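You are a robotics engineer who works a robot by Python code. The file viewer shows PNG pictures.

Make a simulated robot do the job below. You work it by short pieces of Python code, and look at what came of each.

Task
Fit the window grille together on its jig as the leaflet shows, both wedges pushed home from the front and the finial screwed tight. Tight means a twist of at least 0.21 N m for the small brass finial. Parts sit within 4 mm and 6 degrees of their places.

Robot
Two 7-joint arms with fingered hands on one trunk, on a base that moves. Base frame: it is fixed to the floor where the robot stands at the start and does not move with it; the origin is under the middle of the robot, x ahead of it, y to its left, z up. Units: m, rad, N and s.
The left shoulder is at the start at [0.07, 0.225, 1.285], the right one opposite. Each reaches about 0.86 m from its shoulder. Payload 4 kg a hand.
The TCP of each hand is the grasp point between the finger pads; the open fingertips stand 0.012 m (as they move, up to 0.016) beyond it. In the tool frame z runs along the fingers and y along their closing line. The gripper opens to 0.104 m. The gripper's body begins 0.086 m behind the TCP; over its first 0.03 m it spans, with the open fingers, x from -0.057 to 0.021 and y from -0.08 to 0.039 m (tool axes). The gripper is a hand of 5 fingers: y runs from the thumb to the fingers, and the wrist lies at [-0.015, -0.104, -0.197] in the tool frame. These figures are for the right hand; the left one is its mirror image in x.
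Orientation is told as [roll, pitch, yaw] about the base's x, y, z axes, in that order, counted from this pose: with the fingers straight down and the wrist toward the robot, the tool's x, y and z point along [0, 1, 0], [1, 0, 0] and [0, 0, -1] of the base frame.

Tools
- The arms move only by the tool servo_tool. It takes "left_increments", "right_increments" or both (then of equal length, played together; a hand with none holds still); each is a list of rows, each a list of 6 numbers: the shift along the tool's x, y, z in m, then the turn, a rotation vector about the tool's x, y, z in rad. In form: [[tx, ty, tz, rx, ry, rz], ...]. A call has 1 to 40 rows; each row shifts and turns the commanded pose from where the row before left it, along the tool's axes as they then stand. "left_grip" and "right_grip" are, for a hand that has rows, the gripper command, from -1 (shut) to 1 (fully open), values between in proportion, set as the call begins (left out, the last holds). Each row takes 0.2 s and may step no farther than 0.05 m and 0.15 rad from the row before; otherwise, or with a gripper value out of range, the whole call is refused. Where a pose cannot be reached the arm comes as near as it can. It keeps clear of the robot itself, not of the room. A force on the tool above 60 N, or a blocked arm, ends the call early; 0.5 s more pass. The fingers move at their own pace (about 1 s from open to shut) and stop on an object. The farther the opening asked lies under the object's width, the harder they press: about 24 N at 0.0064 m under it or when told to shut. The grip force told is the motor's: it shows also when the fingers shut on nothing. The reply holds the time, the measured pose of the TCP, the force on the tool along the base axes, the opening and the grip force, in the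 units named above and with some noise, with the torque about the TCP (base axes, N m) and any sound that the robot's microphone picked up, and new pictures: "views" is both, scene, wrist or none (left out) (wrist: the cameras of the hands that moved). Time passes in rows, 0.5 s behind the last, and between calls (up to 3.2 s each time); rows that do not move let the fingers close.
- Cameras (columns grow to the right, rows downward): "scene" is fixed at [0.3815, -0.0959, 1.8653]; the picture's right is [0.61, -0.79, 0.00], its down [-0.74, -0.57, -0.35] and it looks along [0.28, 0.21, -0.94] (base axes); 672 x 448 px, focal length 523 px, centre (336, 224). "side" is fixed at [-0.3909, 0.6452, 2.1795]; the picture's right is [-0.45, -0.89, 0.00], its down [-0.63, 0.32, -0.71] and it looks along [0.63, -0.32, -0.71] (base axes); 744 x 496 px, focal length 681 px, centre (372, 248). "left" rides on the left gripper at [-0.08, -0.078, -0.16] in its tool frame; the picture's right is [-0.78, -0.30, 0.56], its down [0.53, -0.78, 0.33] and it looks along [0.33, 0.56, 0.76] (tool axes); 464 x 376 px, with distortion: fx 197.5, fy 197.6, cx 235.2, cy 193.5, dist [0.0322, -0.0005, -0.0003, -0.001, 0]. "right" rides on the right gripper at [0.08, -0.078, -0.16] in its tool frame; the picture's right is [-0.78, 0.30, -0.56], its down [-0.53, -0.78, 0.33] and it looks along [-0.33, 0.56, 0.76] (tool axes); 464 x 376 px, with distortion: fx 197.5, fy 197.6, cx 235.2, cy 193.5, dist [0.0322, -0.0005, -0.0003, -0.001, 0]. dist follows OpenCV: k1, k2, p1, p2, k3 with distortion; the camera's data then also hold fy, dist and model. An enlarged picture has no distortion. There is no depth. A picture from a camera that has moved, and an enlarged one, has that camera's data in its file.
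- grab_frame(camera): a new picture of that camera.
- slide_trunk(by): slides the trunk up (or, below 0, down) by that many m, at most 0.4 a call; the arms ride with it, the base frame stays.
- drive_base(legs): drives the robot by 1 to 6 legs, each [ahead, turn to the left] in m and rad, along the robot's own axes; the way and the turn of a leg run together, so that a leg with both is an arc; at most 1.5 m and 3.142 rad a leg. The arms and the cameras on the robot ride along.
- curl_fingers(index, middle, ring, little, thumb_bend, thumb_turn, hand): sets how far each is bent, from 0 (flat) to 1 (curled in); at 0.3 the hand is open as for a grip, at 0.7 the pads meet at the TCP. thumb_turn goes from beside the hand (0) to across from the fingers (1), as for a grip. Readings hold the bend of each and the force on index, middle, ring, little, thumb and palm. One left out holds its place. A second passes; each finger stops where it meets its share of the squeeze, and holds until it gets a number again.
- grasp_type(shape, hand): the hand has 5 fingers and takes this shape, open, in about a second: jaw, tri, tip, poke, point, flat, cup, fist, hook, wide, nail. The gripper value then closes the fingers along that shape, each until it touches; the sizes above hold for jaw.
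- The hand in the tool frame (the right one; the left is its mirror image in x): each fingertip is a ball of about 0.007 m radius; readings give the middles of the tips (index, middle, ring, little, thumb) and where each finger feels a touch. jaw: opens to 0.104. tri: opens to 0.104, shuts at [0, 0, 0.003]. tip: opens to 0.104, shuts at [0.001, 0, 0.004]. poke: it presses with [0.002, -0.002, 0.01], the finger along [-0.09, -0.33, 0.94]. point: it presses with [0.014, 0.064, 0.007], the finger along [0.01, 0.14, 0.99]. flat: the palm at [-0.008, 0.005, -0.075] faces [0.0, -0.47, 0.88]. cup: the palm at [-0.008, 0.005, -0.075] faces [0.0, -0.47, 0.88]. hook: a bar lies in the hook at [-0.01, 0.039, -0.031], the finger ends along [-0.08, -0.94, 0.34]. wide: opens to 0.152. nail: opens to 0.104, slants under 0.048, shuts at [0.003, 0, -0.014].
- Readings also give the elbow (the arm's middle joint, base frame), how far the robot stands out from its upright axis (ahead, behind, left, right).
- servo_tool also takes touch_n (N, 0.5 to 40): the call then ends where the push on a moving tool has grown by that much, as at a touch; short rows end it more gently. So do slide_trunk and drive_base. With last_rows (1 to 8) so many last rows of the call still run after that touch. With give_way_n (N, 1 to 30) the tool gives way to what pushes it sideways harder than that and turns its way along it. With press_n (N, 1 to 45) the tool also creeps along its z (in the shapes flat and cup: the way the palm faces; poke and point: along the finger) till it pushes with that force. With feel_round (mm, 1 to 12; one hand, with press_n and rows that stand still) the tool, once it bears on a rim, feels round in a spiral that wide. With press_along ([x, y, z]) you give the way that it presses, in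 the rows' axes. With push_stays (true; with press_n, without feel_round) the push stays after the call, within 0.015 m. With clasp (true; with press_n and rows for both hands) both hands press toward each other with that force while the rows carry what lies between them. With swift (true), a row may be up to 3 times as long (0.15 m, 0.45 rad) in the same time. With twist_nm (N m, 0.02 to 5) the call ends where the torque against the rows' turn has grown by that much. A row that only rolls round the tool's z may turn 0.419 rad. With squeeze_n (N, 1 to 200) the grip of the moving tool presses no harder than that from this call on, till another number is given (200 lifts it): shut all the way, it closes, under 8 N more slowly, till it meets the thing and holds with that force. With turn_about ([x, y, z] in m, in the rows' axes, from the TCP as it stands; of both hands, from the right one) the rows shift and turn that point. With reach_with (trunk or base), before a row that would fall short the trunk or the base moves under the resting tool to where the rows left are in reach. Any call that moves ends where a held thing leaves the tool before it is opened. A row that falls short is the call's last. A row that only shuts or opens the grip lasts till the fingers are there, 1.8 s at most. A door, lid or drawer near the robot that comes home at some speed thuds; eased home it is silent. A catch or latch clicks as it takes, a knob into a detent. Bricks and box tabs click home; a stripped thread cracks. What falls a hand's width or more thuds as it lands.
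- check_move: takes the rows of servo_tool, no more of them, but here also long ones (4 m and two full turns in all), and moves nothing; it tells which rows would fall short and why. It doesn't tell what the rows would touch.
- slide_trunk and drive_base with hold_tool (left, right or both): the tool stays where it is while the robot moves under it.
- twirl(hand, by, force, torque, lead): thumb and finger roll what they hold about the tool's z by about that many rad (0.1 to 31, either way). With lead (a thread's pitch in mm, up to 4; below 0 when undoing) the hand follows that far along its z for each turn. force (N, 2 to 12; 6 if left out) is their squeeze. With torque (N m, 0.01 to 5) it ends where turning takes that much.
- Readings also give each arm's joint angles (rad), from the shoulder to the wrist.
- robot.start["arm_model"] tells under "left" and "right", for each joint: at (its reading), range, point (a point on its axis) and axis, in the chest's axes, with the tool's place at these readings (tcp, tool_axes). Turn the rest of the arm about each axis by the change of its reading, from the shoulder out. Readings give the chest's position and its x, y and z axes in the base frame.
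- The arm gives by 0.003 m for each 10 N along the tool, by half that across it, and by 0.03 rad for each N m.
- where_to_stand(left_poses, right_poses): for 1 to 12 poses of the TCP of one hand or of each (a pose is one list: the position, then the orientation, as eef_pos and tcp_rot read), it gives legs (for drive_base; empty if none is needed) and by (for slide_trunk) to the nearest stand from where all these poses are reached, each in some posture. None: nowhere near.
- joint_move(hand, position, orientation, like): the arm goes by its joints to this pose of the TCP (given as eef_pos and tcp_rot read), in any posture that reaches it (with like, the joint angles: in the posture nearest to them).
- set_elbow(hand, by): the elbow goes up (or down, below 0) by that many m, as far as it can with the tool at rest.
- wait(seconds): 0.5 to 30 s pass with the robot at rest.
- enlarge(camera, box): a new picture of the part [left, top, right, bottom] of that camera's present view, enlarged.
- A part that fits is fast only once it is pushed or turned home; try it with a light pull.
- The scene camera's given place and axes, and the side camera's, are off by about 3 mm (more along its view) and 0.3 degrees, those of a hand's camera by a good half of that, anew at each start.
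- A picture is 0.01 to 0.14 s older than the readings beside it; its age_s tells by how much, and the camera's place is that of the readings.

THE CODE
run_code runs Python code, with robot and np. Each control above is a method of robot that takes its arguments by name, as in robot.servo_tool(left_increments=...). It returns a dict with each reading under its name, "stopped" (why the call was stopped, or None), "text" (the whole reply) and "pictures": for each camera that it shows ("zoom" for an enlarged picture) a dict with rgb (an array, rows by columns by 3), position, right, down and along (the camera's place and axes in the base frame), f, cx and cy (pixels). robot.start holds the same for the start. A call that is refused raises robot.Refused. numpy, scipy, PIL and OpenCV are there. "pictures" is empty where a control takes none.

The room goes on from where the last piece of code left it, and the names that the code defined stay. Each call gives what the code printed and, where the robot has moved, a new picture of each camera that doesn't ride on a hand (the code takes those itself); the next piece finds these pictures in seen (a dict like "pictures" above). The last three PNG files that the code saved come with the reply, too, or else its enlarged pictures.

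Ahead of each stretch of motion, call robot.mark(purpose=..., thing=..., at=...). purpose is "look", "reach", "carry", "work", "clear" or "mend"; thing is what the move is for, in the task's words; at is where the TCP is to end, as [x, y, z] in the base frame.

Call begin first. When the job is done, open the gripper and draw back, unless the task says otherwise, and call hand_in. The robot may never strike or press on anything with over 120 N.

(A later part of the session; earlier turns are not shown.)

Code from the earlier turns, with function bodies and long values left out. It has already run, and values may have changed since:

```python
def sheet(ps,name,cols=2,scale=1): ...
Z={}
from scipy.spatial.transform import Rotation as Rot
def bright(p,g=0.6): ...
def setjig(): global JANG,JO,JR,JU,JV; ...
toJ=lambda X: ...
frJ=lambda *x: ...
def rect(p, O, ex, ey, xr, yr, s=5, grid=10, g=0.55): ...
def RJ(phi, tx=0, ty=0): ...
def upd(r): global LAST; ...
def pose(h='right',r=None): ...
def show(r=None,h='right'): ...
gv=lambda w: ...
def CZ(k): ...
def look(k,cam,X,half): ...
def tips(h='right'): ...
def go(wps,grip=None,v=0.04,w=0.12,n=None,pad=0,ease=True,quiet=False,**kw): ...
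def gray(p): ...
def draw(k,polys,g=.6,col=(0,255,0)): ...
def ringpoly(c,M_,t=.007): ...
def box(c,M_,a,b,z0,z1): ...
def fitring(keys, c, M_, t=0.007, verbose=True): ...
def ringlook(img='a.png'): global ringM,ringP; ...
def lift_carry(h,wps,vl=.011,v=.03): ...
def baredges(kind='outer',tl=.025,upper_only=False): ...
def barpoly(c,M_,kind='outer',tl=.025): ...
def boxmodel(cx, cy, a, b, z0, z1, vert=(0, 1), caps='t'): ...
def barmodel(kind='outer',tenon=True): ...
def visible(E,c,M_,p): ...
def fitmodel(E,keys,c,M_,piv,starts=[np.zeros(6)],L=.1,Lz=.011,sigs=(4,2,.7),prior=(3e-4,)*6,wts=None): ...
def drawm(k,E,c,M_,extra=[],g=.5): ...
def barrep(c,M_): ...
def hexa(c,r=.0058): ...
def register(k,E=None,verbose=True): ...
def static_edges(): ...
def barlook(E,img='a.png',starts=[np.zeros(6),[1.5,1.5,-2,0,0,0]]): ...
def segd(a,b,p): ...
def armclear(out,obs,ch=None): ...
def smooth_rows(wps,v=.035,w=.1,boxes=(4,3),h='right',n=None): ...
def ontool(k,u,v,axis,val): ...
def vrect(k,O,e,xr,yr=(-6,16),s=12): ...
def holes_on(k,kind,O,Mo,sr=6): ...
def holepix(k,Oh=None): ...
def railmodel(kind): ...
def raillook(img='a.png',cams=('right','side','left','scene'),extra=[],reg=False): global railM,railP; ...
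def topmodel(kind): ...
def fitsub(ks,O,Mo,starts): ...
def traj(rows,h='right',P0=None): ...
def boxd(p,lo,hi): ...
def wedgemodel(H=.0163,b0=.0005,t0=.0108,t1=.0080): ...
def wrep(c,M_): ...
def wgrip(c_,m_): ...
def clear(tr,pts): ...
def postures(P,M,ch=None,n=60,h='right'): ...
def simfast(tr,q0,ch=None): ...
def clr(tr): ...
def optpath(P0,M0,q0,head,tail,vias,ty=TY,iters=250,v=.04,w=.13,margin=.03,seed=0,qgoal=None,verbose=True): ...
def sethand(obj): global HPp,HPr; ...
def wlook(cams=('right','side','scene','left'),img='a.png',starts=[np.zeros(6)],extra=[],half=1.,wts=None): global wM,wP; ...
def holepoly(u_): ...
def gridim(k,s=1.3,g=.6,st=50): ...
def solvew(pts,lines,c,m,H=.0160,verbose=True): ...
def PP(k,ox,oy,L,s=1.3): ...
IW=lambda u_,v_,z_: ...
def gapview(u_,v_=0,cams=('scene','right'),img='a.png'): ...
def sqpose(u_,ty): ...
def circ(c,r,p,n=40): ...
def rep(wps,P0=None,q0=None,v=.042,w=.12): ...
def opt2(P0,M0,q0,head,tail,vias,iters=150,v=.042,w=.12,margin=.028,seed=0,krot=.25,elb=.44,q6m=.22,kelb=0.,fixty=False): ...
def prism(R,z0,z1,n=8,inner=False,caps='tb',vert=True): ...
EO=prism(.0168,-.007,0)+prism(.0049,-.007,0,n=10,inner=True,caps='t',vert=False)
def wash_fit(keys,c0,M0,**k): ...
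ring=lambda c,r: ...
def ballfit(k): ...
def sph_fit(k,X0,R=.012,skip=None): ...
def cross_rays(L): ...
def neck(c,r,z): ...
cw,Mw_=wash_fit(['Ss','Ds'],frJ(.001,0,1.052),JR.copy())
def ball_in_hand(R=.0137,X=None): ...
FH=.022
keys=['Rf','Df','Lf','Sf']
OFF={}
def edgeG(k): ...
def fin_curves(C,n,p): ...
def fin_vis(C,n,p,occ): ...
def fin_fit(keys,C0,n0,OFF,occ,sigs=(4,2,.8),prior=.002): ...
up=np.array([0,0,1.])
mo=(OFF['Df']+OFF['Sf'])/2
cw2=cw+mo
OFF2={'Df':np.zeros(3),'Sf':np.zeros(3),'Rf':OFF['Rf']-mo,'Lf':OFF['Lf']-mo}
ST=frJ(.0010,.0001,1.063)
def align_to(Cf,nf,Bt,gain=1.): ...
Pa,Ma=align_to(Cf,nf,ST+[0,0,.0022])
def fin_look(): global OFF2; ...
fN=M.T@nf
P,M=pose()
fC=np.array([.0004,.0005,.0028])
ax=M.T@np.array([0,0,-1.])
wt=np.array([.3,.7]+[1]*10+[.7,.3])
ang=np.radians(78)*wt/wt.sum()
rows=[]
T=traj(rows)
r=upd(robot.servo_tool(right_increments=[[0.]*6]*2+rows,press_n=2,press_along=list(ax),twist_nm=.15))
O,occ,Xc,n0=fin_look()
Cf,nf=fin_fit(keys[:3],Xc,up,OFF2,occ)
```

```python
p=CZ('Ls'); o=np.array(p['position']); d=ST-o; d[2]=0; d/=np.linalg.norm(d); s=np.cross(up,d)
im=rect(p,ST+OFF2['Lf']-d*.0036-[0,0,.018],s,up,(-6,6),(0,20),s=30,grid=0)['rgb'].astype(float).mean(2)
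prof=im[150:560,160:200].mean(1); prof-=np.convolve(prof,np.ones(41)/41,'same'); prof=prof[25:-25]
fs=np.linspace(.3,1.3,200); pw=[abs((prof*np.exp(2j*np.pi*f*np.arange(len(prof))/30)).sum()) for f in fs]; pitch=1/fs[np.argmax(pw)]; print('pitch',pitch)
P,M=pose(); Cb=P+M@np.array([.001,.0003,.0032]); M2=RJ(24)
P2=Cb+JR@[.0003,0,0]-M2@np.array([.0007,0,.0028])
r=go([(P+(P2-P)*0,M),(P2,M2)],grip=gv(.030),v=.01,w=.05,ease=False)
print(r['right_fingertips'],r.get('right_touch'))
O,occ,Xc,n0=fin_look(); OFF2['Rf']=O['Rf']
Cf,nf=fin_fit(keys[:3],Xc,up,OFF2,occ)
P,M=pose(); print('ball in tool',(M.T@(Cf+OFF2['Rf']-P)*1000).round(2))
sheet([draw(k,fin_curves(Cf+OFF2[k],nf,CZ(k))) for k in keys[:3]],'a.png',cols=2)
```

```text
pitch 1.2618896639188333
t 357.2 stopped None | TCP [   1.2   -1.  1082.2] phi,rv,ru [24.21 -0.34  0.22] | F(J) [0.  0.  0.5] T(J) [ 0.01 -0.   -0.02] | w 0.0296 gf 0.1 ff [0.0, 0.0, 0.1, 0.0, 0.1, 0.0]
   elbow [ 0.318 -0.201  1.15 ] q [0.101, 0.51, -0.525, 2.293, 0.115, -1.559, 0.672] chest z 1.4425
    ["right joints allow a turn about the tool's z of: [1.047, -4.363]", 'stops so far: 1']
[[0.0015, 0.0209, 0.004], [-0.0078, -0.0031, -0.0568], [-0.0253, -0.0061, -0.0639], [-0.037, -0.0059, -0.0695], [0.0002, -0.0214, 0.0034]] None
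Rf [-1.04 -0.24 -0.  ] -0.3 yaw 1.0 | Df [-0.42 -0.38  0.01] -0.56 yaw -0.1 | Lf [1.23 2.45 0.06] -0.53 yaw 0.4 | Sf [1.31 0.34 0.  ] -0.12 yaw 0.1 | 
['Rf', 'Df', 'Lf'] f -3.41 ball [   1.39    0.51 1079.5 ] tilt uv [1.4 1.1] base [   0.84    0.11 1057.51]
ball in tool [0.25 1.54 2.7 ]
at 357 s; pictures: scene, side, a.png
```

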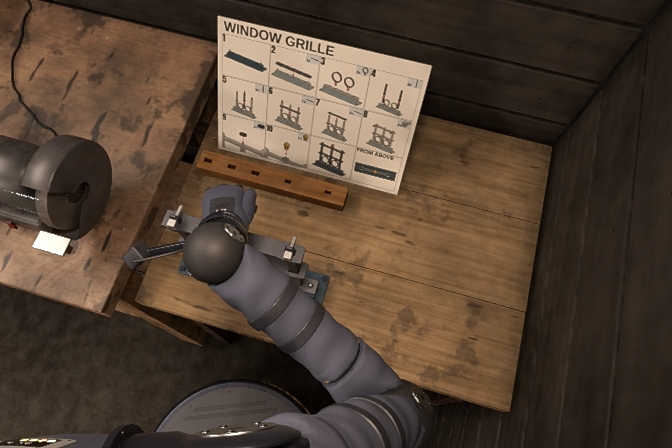

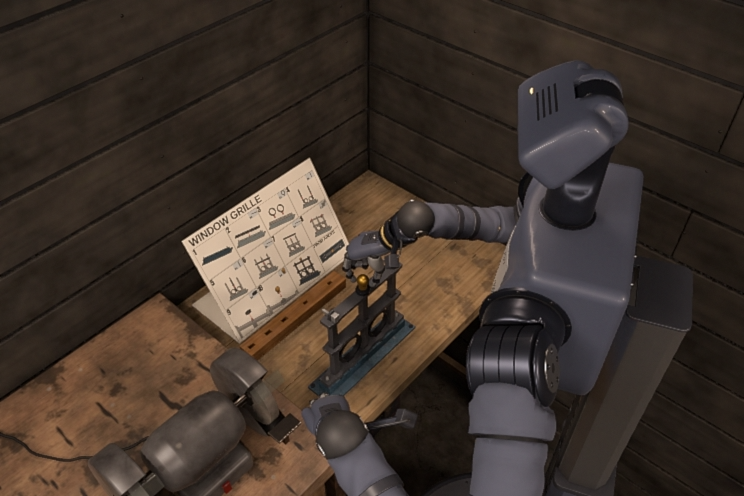

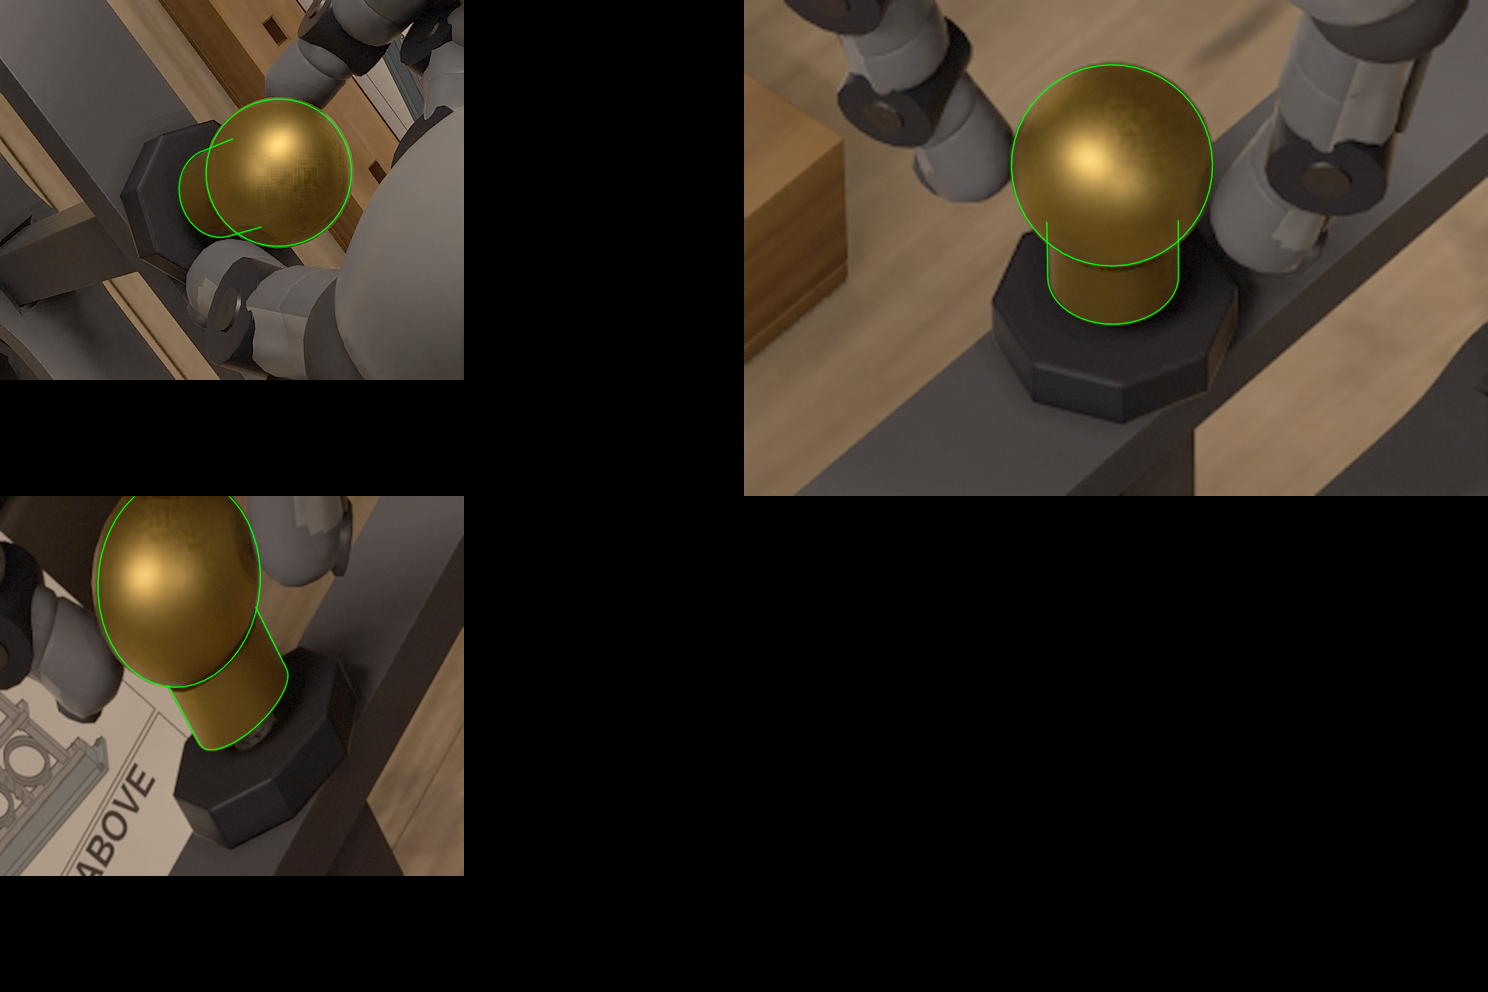

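```python
Cf0=Cf.copy()
r=upd(robot.twirl(hand='right',by=6.3,force=6,torque=.28,lead=1.25)); show(r); print([l for l in r['text'].split('\n') if not l.startswith(('left','right_'))])
print(r['right_fingertips'])
O,occ,Xc,n0=fin_look(); OFF2['Rf']=O['Rf']
Cf,nf=fin_fit(keys[:3],Xc,up,OFF2,occ)
P,M=pose(); print('ball in tool',(M.T@(Cf+OFF2['Rf']-P)*1000).round(2))
sheet([draw(k,fin_curves(Cf+OFF2[k],nf,CZ(k))) for k in keys[:3]],'a.png',cols=2)
```

```text
t 379.7 stopped None | TCP [   2.6   -1.  1079.9] phi,rv,ru [24.21 -0.39  0.11] | F(J) [0.  0.6 0.3] T(J) [ 0.01 -0.   -0.01] | w 0.0298 gf 0.1 ff [0.2, 0.0, 0.1, 0.0, 0.1, 0.0]
   elbow [ 0.32  -0.203  1.153] q [0.098, 0.511, -0.525, 2.29, 0.115, -1.552, 0.672] chest z 1.4425
    ['stops so far: 1', 'fingers rolled: 6.318', 'strokes: 10']
['t: 379.7', 'trunk travel left (down, up): [-0.937, 0.003]', 'robot x, y, heading: [0.092, 0.0377, 0.759]', 'stands out: [0.469, 0.27, 0.59, 0.454]', 'chest position: [0.0915, 0.0373, 1.4425]', 'chest axes: [[0.7244, 0.6894, -0.0001], [-0.6894, 0.7244, 0.0], [0.0001, 0.0, 1.0]]', 'stops so far: 1', 'fingers rolled: 6.318', 'strokes: 10']
[[0.008, 0.0214, 0.0045], [-0.0084, -0.0042, -0.0511], [-0.025, -0.0054, -0.0593], [-0.0368, -0.008, -0.065], [-0.0079, -0.0209, 0.0029]]
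Rf [-0.11 -0.44  0.  ] -0.41 yaw 0.2 | Df [-0.55 -0.54  0.01] -0.53 yaw -0.2 | Lf [1.2  2.29 0.05] -0.54 yaw 0.3 | Sf [ 2.23  1.15 -0.01] -0.12 yaw 0.3 | 
['Rf', 'Df', 'Lf'] f -3.5 ball [   1.27    0.51 1077.84] tilt uv [1.  0.9] base [   0.88    0.18 1055.85]
ball in tool [0.92 1.55 2.05]
at 380 s; pictures: scene, side, a.png
```

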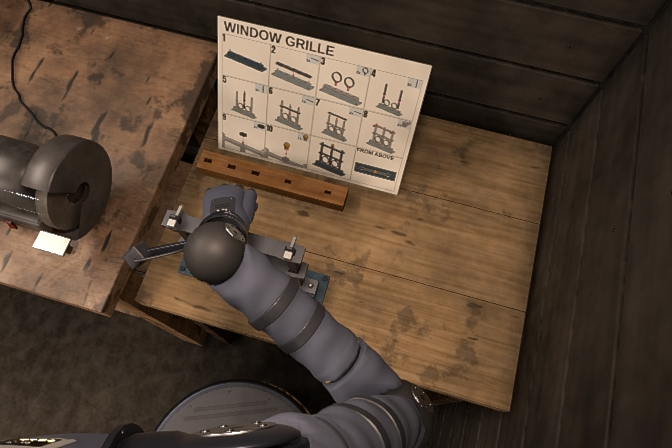

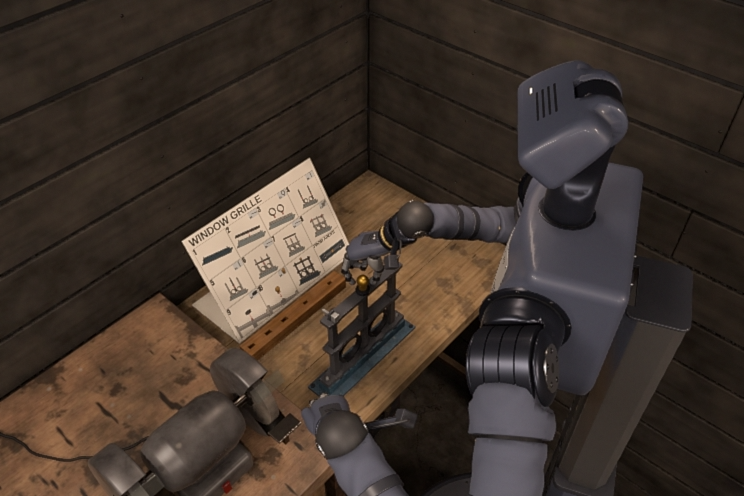

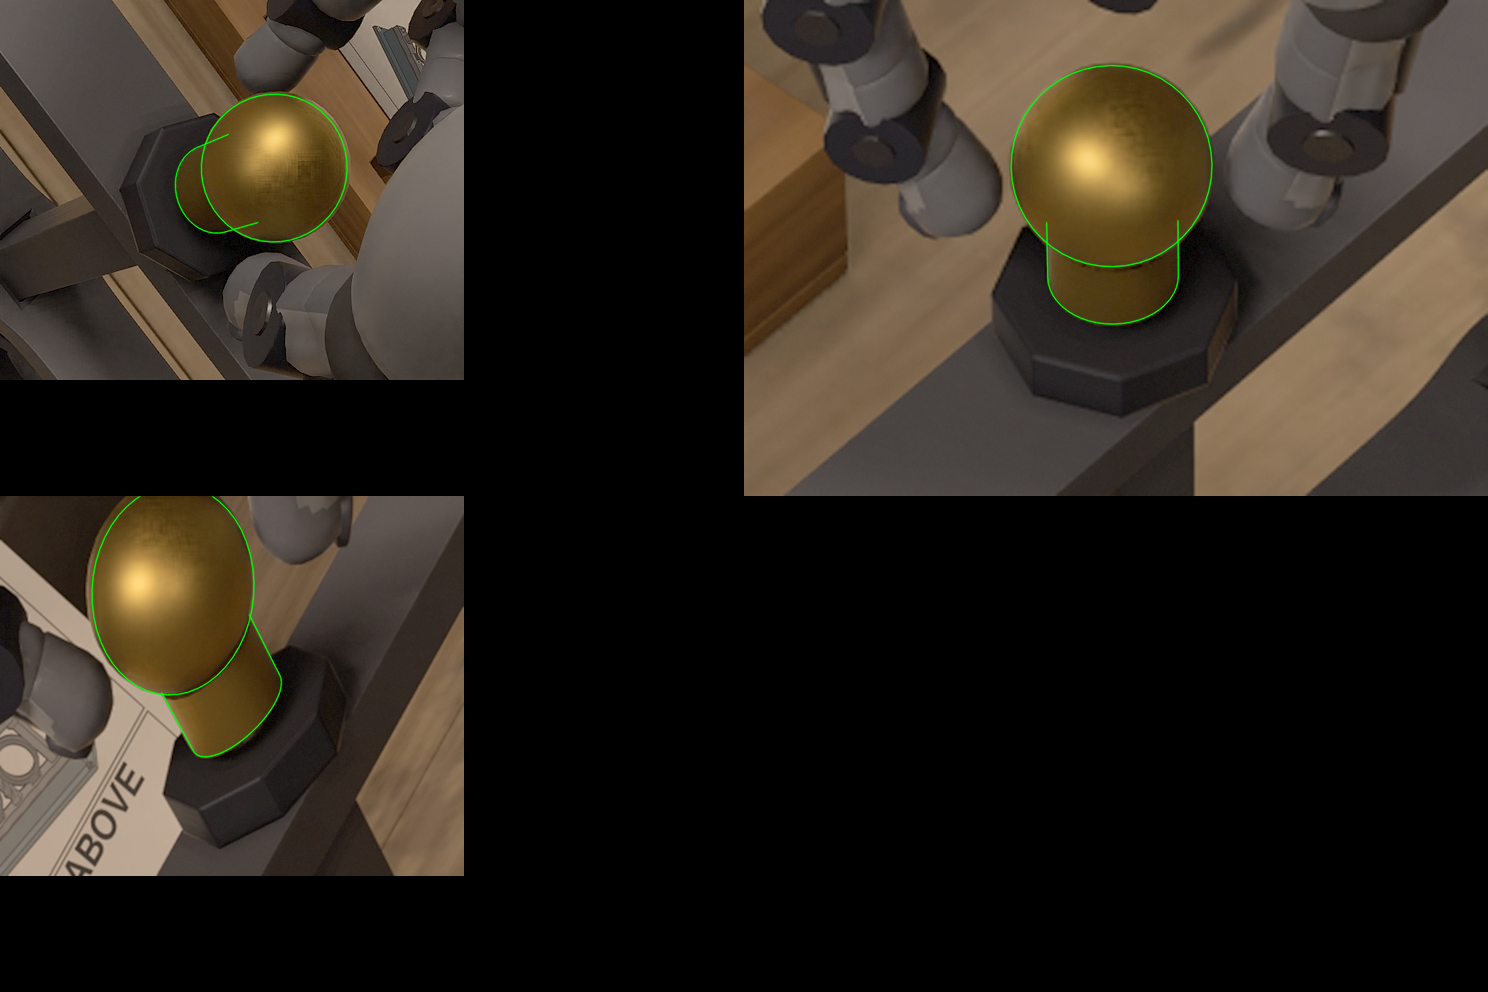

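```python
r=upd(robot.twirl(hand='right',by=18,force=6,torque=.28,lead=1.5)); show(r); print([l for l in r['text'].split('\n') if not l.startswith(('left','right_'))])
print(r['right_fingertips'])
O,occ,Xc,n0=fin_look(); OFF2['Rf']=O['Rf']
Cf,nf=fin_fit(keys[:3],Xc,up,OFF2,occ)
P,M=pose(); print('ball in tool',(M.T@(Cf+OFF2['Rf']-P)*1000).round(2))
sheet([bright(Z[k],.5) for k in keys[:3]],'a.png',cols=2)
```

```text
t 436.1 stopped None | TCP [   2.     0.1 1077.8] phi,rv,ru [24.21 -0.39  0.11] | F(J) [ 0.   0.6 -0.1] T(J) [-0.01  0.03  0.  ] | w 0.0275 gf 0.0 ff [0.1, 0.1, 0.1, 0.0, 0.0, 0.0]
   elbow [ 0.317 -0.203  1.153] q [0.094, 0.511, -0.527, 2.283, 0.112, -1.543, 0.674] chest z 1.4425
    ['stops so far: 1', 'fingers rolled: 17.977', 'strokes: 27']
['t: 436.1', 'trunk travel left (down, up): [-0.937, 0.003]', 'robot x, y, heading: [0.092, 0.0377, 0.759]', 'stands out: [0.469, 0.27, 0.59, 0.454]', 'chest position: [0.0915, 0.0374, 1.4425]', 'chest axes: [[0.7244, 0.6894, -0.0001], [-0.6894, 0.7244, 0.0], [0.0001, 0.0001, 1.0]]', 'stops so far: 1', 'fingers rolled: 17.977', 'strokes: 27']
[[0.008, 0.0214, 0.0045], [-0.0097, -0.0029, -0.051], [-0.025, -0.0054, -0.0593], [-0.0355, -0.0063, -0.0657], [-0.0079, -0.0209, 0.0029]]
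Rf [-1.08 -1.96  0.  ] -0.39 yaw -0.4 | Df [-1.25 -1.17  0.01] -0.48 yaw -0.7 | Lf [0.54 1.31 0.05] -0.53 yaw -0.7 | Sf [ 0.99  1.26 -0.  ] -0.09 yaw 0.2 | 
['Rf', 'Df', 'Lf'] f -3.25 ball [   1.37    0.33 1074.13] tilt uv [1.2 0.9] base [   0.92   -0.01 1052.14]
ball in tool [ 2.31 -0.92  3.65]
at 436 s; pictures: scene, side, a.png
```

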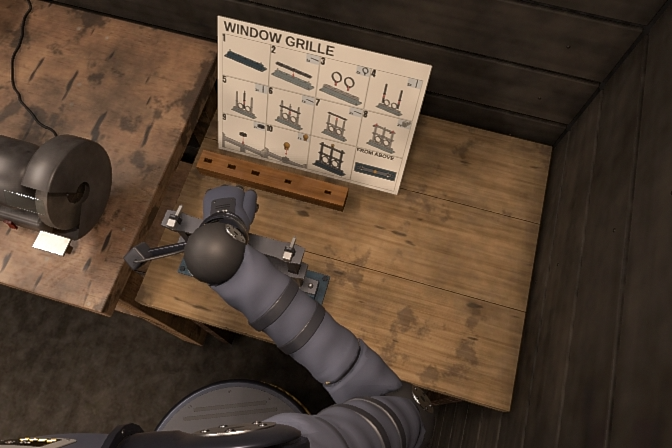

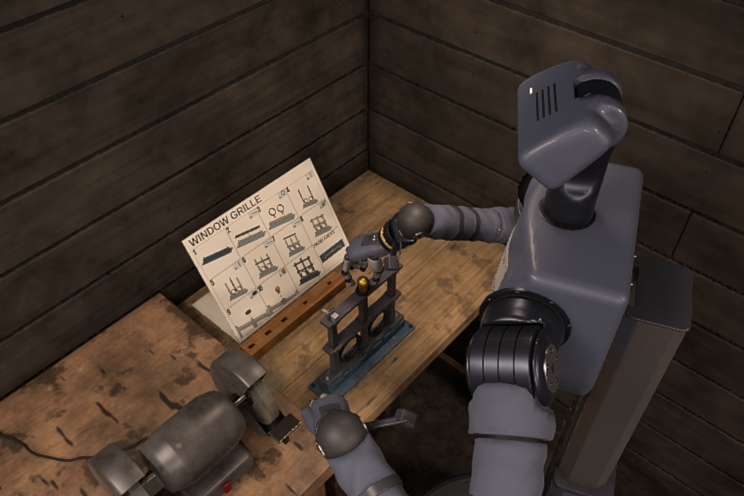

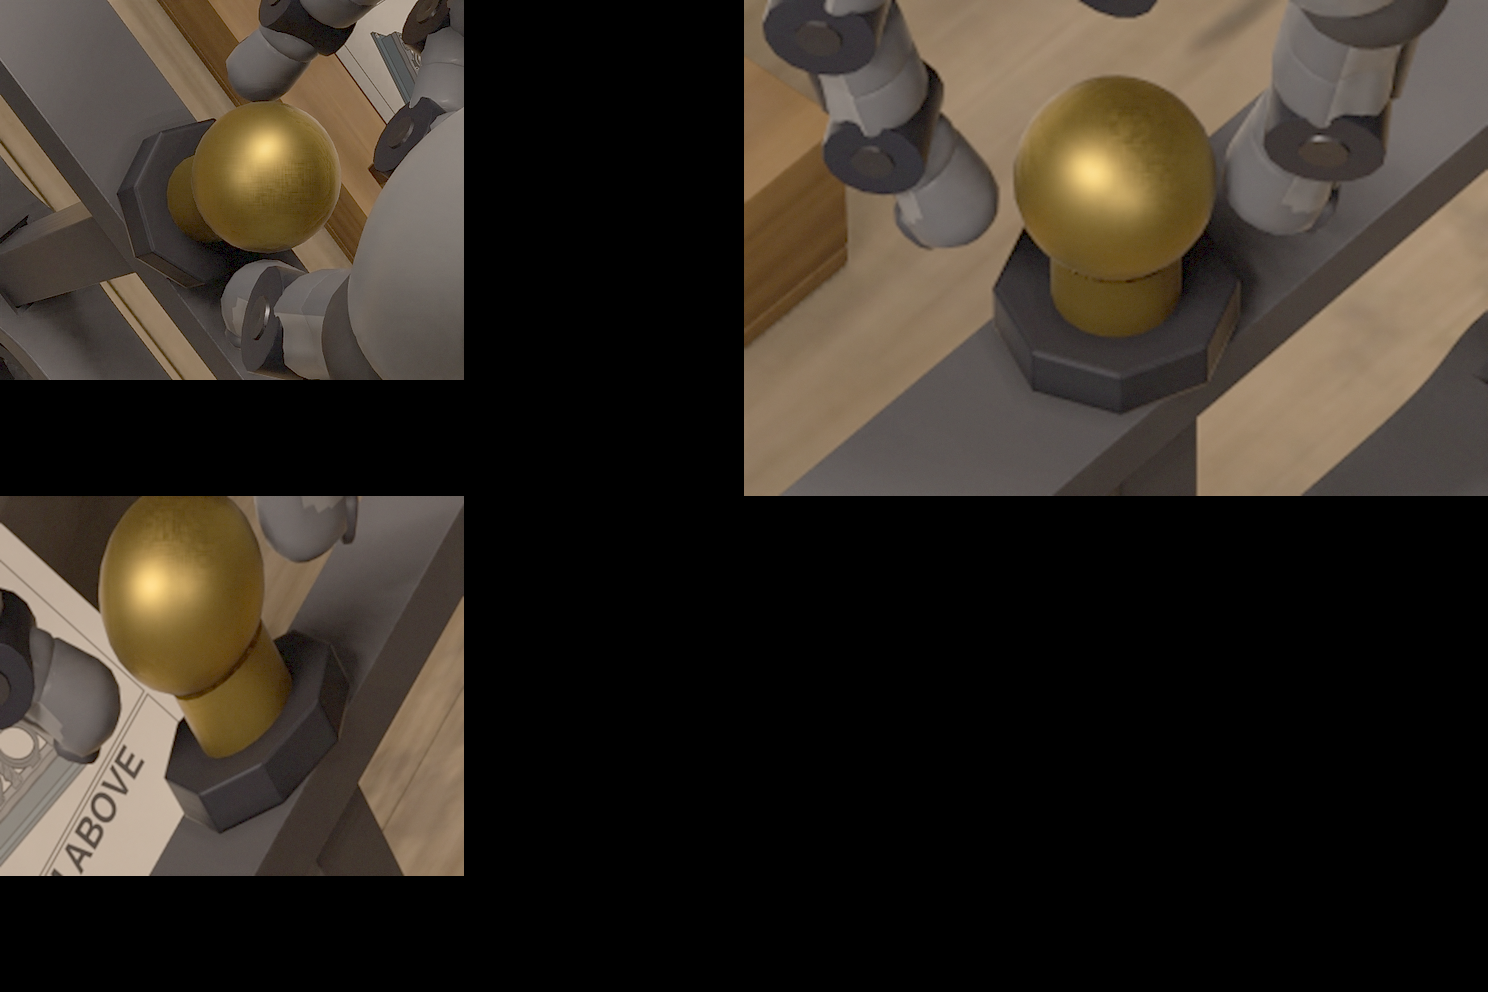

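```python
P,M=pose()
c,R,o=ball_in_hand(X=P+M@np.array([.001,0,.0026]))
d=M.T@(c-o); oo=M.T@(o-P)
for z in (.002,.003,.004): print((oo+d*(z-oo[2])/d[2])*1000)
look('Lg','left',frJ(.001,0,1.052),10); look('Dg','side',frJ(.001,0,1.052),9)
sheet([bright(Z[k],.5) for k in ('Lg','Dg')],'a.png',cols=2,scale=1.3)
print(robot.check_move(right_increments=[[0,0,0,0,0,.1]]*10)['text'])
```

```text
R 13.69 tool [ 2.23 -0.84  3.62] by size [ 2.18 -0.79  3.73] ray [-0.478  0.489  1.   ]
[ 3.0034 -1.6341  2.    ]
[ 2.5254 -1.1448  3.    ]
[ 2.0475 -0.6555  4.    ]
every row is in reach
right fingertips at the last pose, as now bent (base frame): [[0.529, 0.215, 1.072], [0.501, 0.203, 1.127], [0.495, 0.188, 1.135], [0.493, 0.177, 1.142], [0.484, 0.207, 1.073]]
at 436 s; pictures: scene, side, a.png
```

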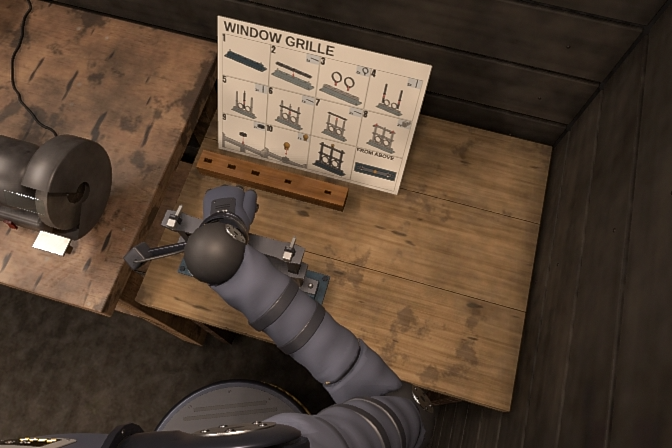

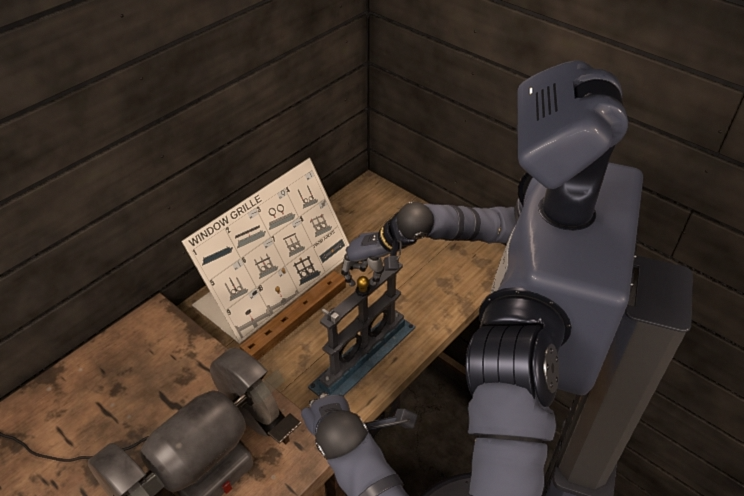

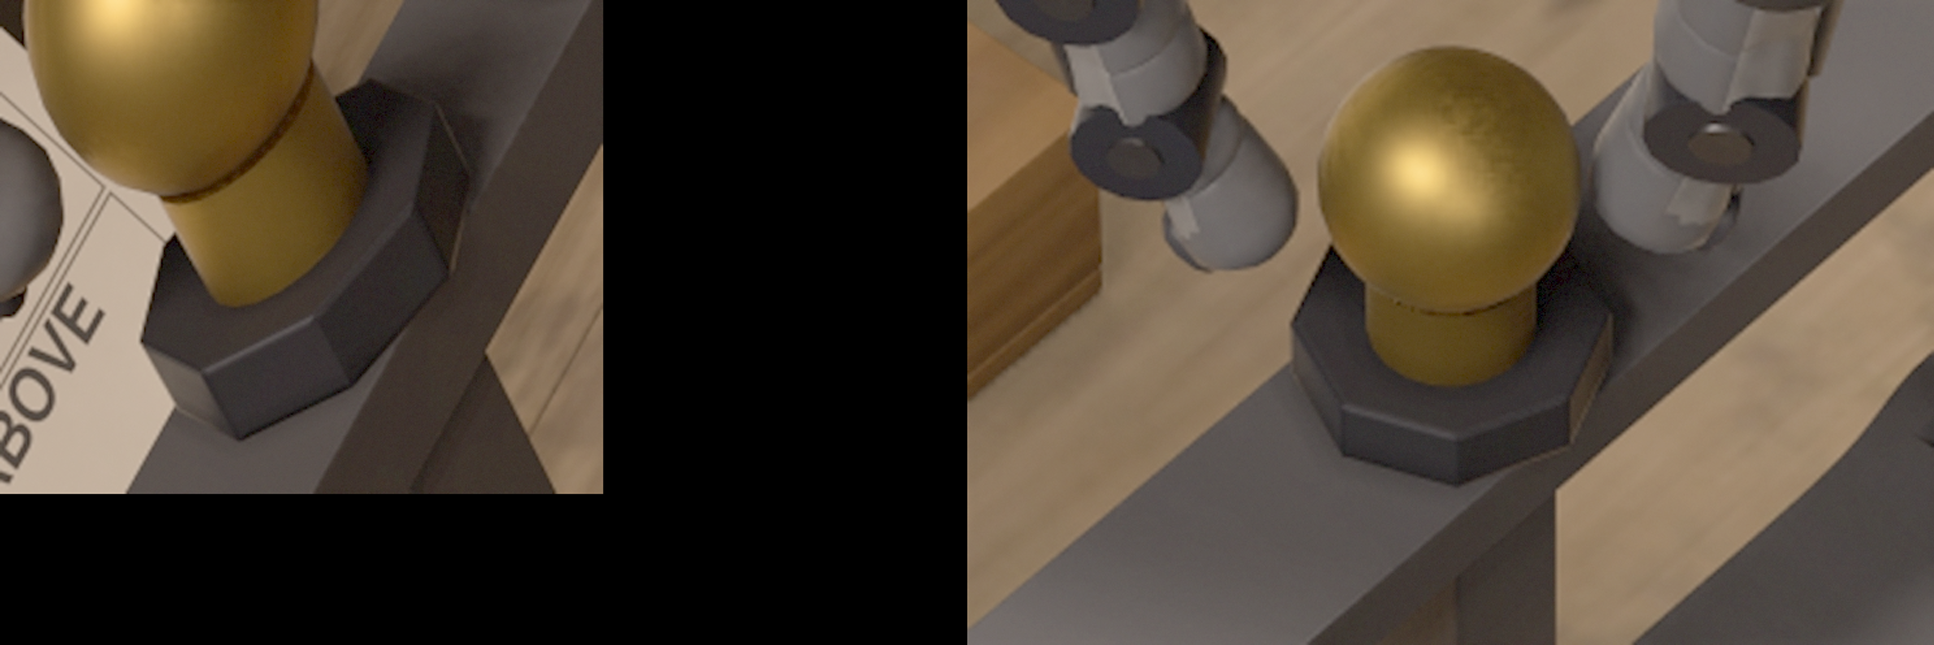

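```python
robot.mark(purpose='work',thing='finial',at=pose()[0].tolist())
r=upd(robot.servo_tool(right_increments=[[.0004,.0008,0,0,0,0]]+[[0.]*6]*4,right_grip=-1,squeeze_n=22)); show(r); print(r['right_fingertips'],r.get('right_touch'))
```

```text
t 437.9 stopped None | TCP [   1.9    1.2 1074.3] phi,rv,ru [24.09 -0.36  0.04] | F(J) [ 2.5 -0.2  0.5] T(J) [-0.01  0.01 -0.06] | w 0.0198 gf 21.8 ff [18.5, 0.0, 0.1, 0.0, 19.7, 0.0]
   elbow [ 0.317 -0.203  1.153] q [0.093, 0.511, -0.527, 2.278, 0.108, -1.539, 0.674] chest z 1.4411
    ["right joints allow a turn about the tool's z of: [1.047, -4.363]", 'stops so far: 1']
[[0.0019, 0.0184, 0.0037], [-0.0075, -0.0032, -0.0582], [-0.0254, -0.0063, -0.0646], [-0.036, -0.0062, -0.0703], [-0.0002, -0.0149, 0.0033]] [[0.003, 0.0155, 0.0009], None, None, None, [0.0014, -0.0128, -0.0001]]
at 438 s; pictures: scene, side
```

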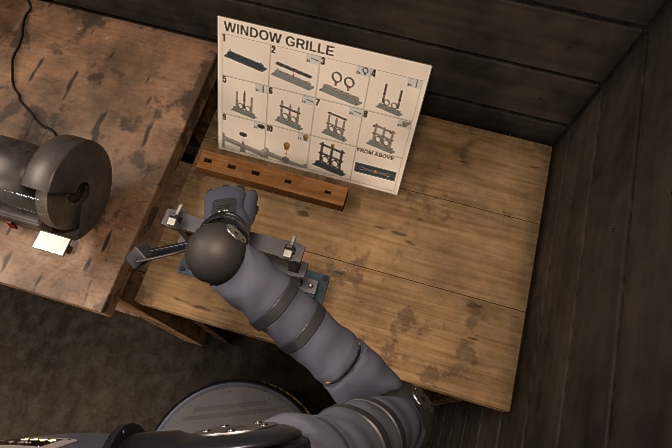

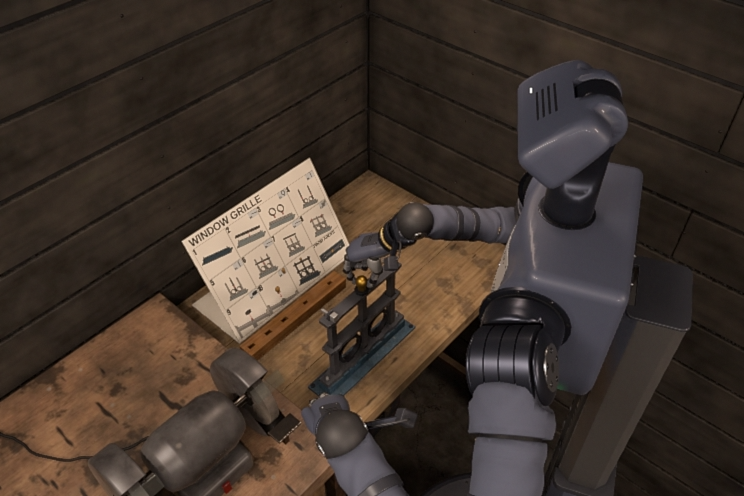

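```python
cb=np.array([.0015,.0012,.0005])
def twist(tot,step,nm):
    P,M=pose(); ax=M.T@np.array([0,0,-1.]); rows=[]
    for i in range(int(round(tot/step))):
        Rr=Rot.from_rotvec(ax*step).as_matrix(); rows.append(list(cb-Rr@cb)+list(ax*step))
    r=upd(robot.servo_tool(right_increments=rows,twist_nm=nm)); show(r); print(r['right_ft_torque'],r['right_fingertips'],r.get('right_touch')); print([l for l in r['text'].split('\n') if not l.startswith(('left','right_','chest','stands','robot','trunk'))]); return r
r=twist(.9,.045,.27)
O,occ,Xc,n0=fin_look()
sheet([bright(Z[k],.5) for k in keys[:3]],'a.png',cols=2)
```

```text
t 445.4 stopped None | TCP [   1.8   -0.2 1072.1] phi,rv,ru [-27.36  -0.3   -0.41] | F(J) [ 3.   0.7 -6.1] T(J) [ 0.06 -0.02  0.26] | w 0.0186 gf 21.9 ff [20.8, 0.0, 0.0, 0.0, 19.5, 0.0]
   elbow [ 0.199 -0.241  1.118] q [0.122, 0.112, -0.569, 2.112, -0.529, -1.998, 1.161] chest z 1.4425
    ["right joints allow a turn about the tool's z of: [0.175, -5.236]", 'stops so far: 1']
[0.0, -0.06, 0.26] [[0.0007, 0.0173, 0.0034], [-0.0078, -0.0021, -0.0588], [-0.0247, -0.0049, -0.0656], [-0.0372, -0.0051, -0.0716], [0.0027, -0.0128, 0.002]] [[0.0012, 0.0139, 0.001], None, None, None, [0.0031, -0.011, -0.0036]]
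['t: 445.4', "right joints allow a turn about the tool's z of: [0.175, -5.236]", 'stops so far: 1']
Rf [0.46 3.65 0.01] -0.2 yaw -2.1 | Df [-1.09  2.91  0.  ] -0.46 yaw -2.9 | Lf [0.92 3.46 0.05] -0.39 yaw -2.0 | Sf [1.29 1.41 0.  ] -0.11 yaw 0.7 |
at 445 s; pictures: scene, side, a.png
```

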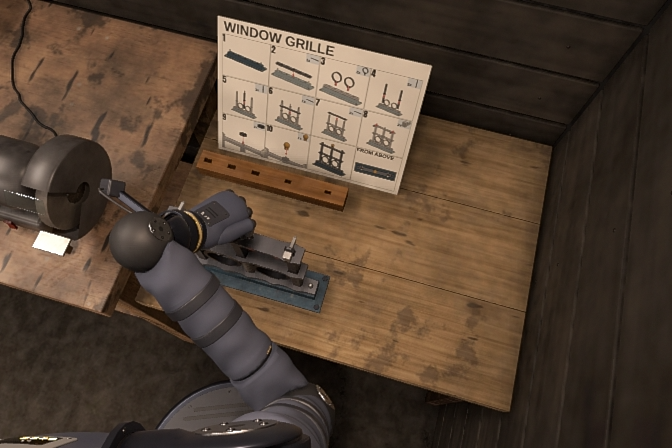

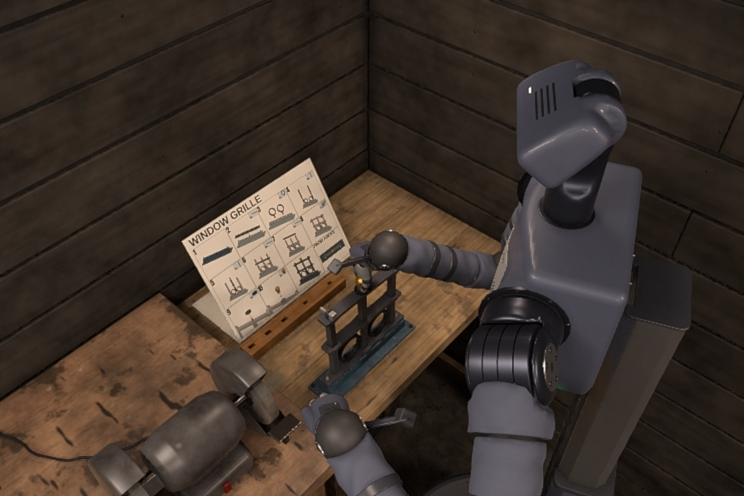

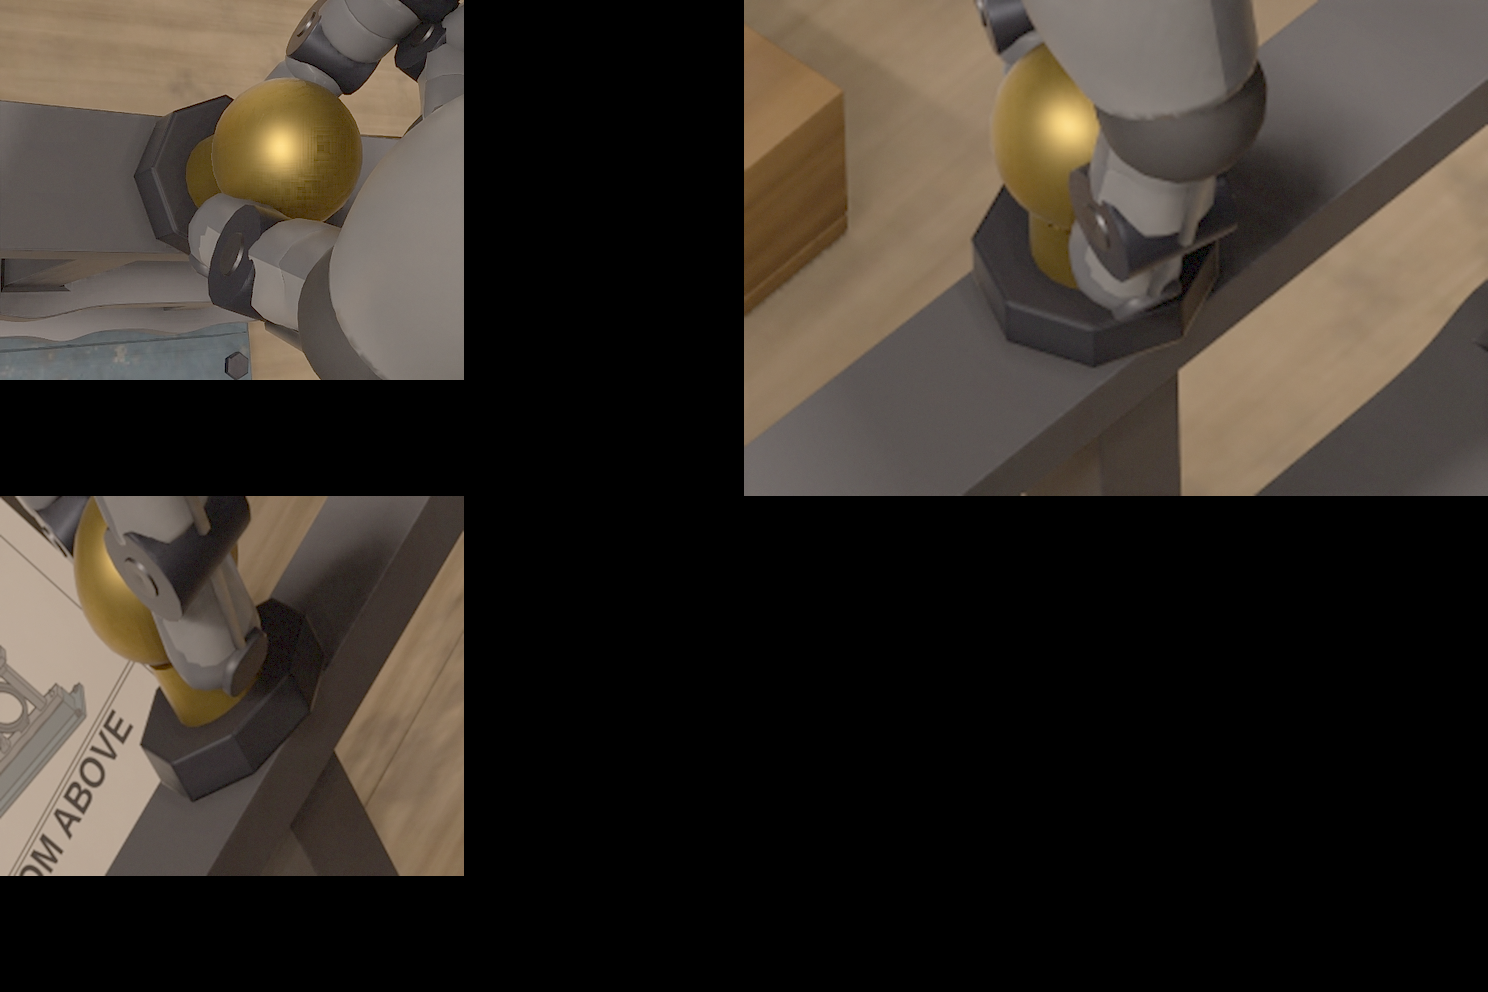

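```python
g=robot.grab_frame(camera='side'); print([k for k in g.keys()])
r=upd(robot.wait(seconds=.5)); show(r); print(r['right_ft_torque'],r.get('right_mean force'),r['right_fingertips'],r.get('right_touch'))
```

```text
['stopped', 'text', 'taken', 'pictures']
t 445.9 stopped None | TCP [   2.    -0.2 1072.1] phi,rv,ru [-27.42  -0.3   -0.29] | F(J) [ 3.1  0.  -6.5] T(J) [ 0.06 -0.01  0.25] | w 0.0188 gf 21.5 ff [20.7, 0.0, 0.0, 0.0, 19.7, 0.0]
   elbow [ 0.197 -0.243  1.118] q [0.12, 0.112, -0.569, 2.112, -0.531, -1.997, 1.161] chest z 1.4424
    ['stops so far: 1']
[0.01, -0.06, 0.25] [0.45, -2.82, -6.54] [[0.0007, 0.0173, 0.0034], [-0.0078, -0.0021, -0.0588], [-0.0247, -0.0049, -0.0656], [-0.0372, -0.0051, -0.0716], [0.0027, -0.0128, 0.002]] [[0.0012, 0.0138, 0.001], None, None, None, [0.0027, -0.0114, -0.0049]]
at 446 s; pictures: scene, side
```

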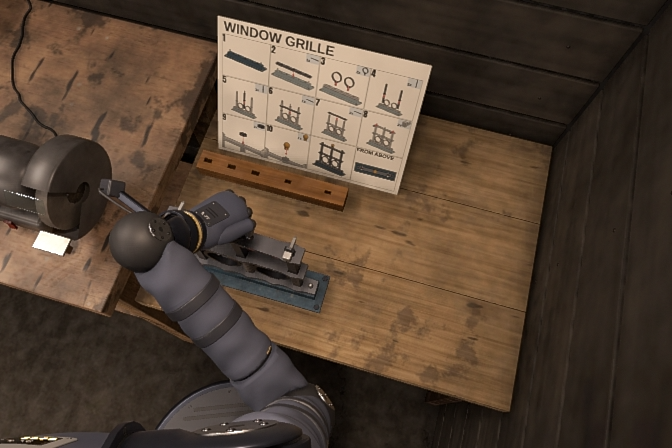

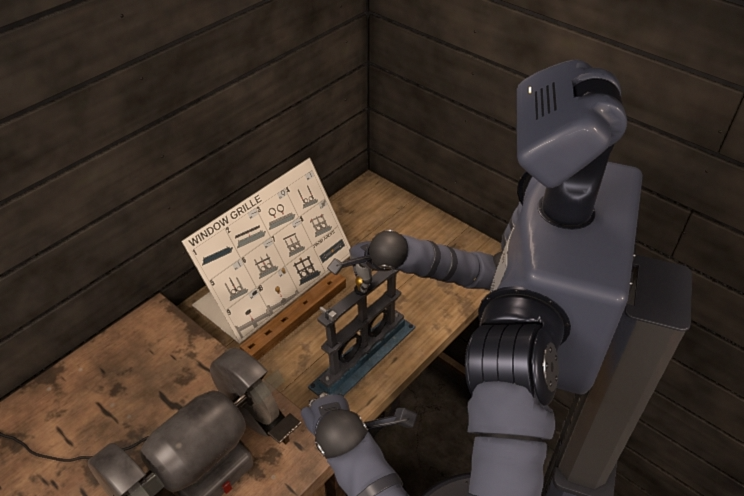

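```python
P,M=pose(); ax=M.T@np.array([0,0,-1.]); cb=np.array([.002,.0012,-.001]); rows=[]
for i in range(5):
    Rr=Rot.from_rotvec(ax*.03).as_matrix(); rows.append(list(cb-Rr@cb+M.T@JR@np.array([.0001,-.0003,-.0003]))+list(ax*.03))
print(robot.check_move(right_increments=rows)['text'][:200])
r=upd(robot.servo_tool(right_increments=rows,twist_nm=.08)); show(r); print(r['right_ft_torque'],r['right_fingertips'],r.get('right_touch')); print([l for l in r['text'].split('\n') if not l.startswith(('left','right_','chest','stands','robot','trunk'))])
O,occ,Xc,n0=fin_look()
sheet([bright(Z[k],.5) for k in keys[:3]],'a.png',cols=2)
```

```text
every row is in reach
right fingertips at the last pose, as now bent (base frame): [[0.519, 0.209, 1.072], [0.499, 0.205, 1.134], [0.493, 0.189, 1.141], [0.489, 0.178, 1.146], [0.491, 0.218, 1.073]]
t 447.2 stopped None | TCP [  -0.3   -1.7 1072.2] phi,rv,ru [-35.72   0.17  -0.23] | F(J) [ 1.9 -0.1 -5.3] T(J) [ 0.05 -0.04  0.28] | w 0.0189 gf 22.1 ff [19.9, 0.0, 0.1, 0.0, 19.6, 0.0]
   elbow [ 0.162 -0.268  1.114] q [0.087, -0.024, -0.494, 2.072, -0.691, -2.0, 1.15] chest z 1.4414
    ["right joints allow a turn about the tool's z of: [0.0, -5.411]", 'stops so far: 1']
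[-0.02, -0.06, 0.28] [[0.003, 0.0166, 0.004], [-0.0078, -0.0021, -0.0588], [-0.0247, -0.0049, -0.0656], [-0.0372, -0.0051, -0.0716], [0.0011, -0.0133, 0.0015]] [[0.0012, 0.0135, 0.0009], None, None, None, [0.0015, -0.011, -0.0032]]
['t: 447.2', "right joints allow a turn about the tool's z of: [0.0, -5.411]", 'stops so far: 1']
Rf [0.95 1.5  0.  ] -0.31 yaw -2.0 | Df [-1.15  1.31 -0.01] -0.38 yaw -3.1 | Lf [1.84 2.26 0.04] -0.41 yaw -2.7 | Sf [-2.43  2.07 -0.  ] -0.06 yaw -1.5 |
at 447 s; pictures: scene, side, a.png
```

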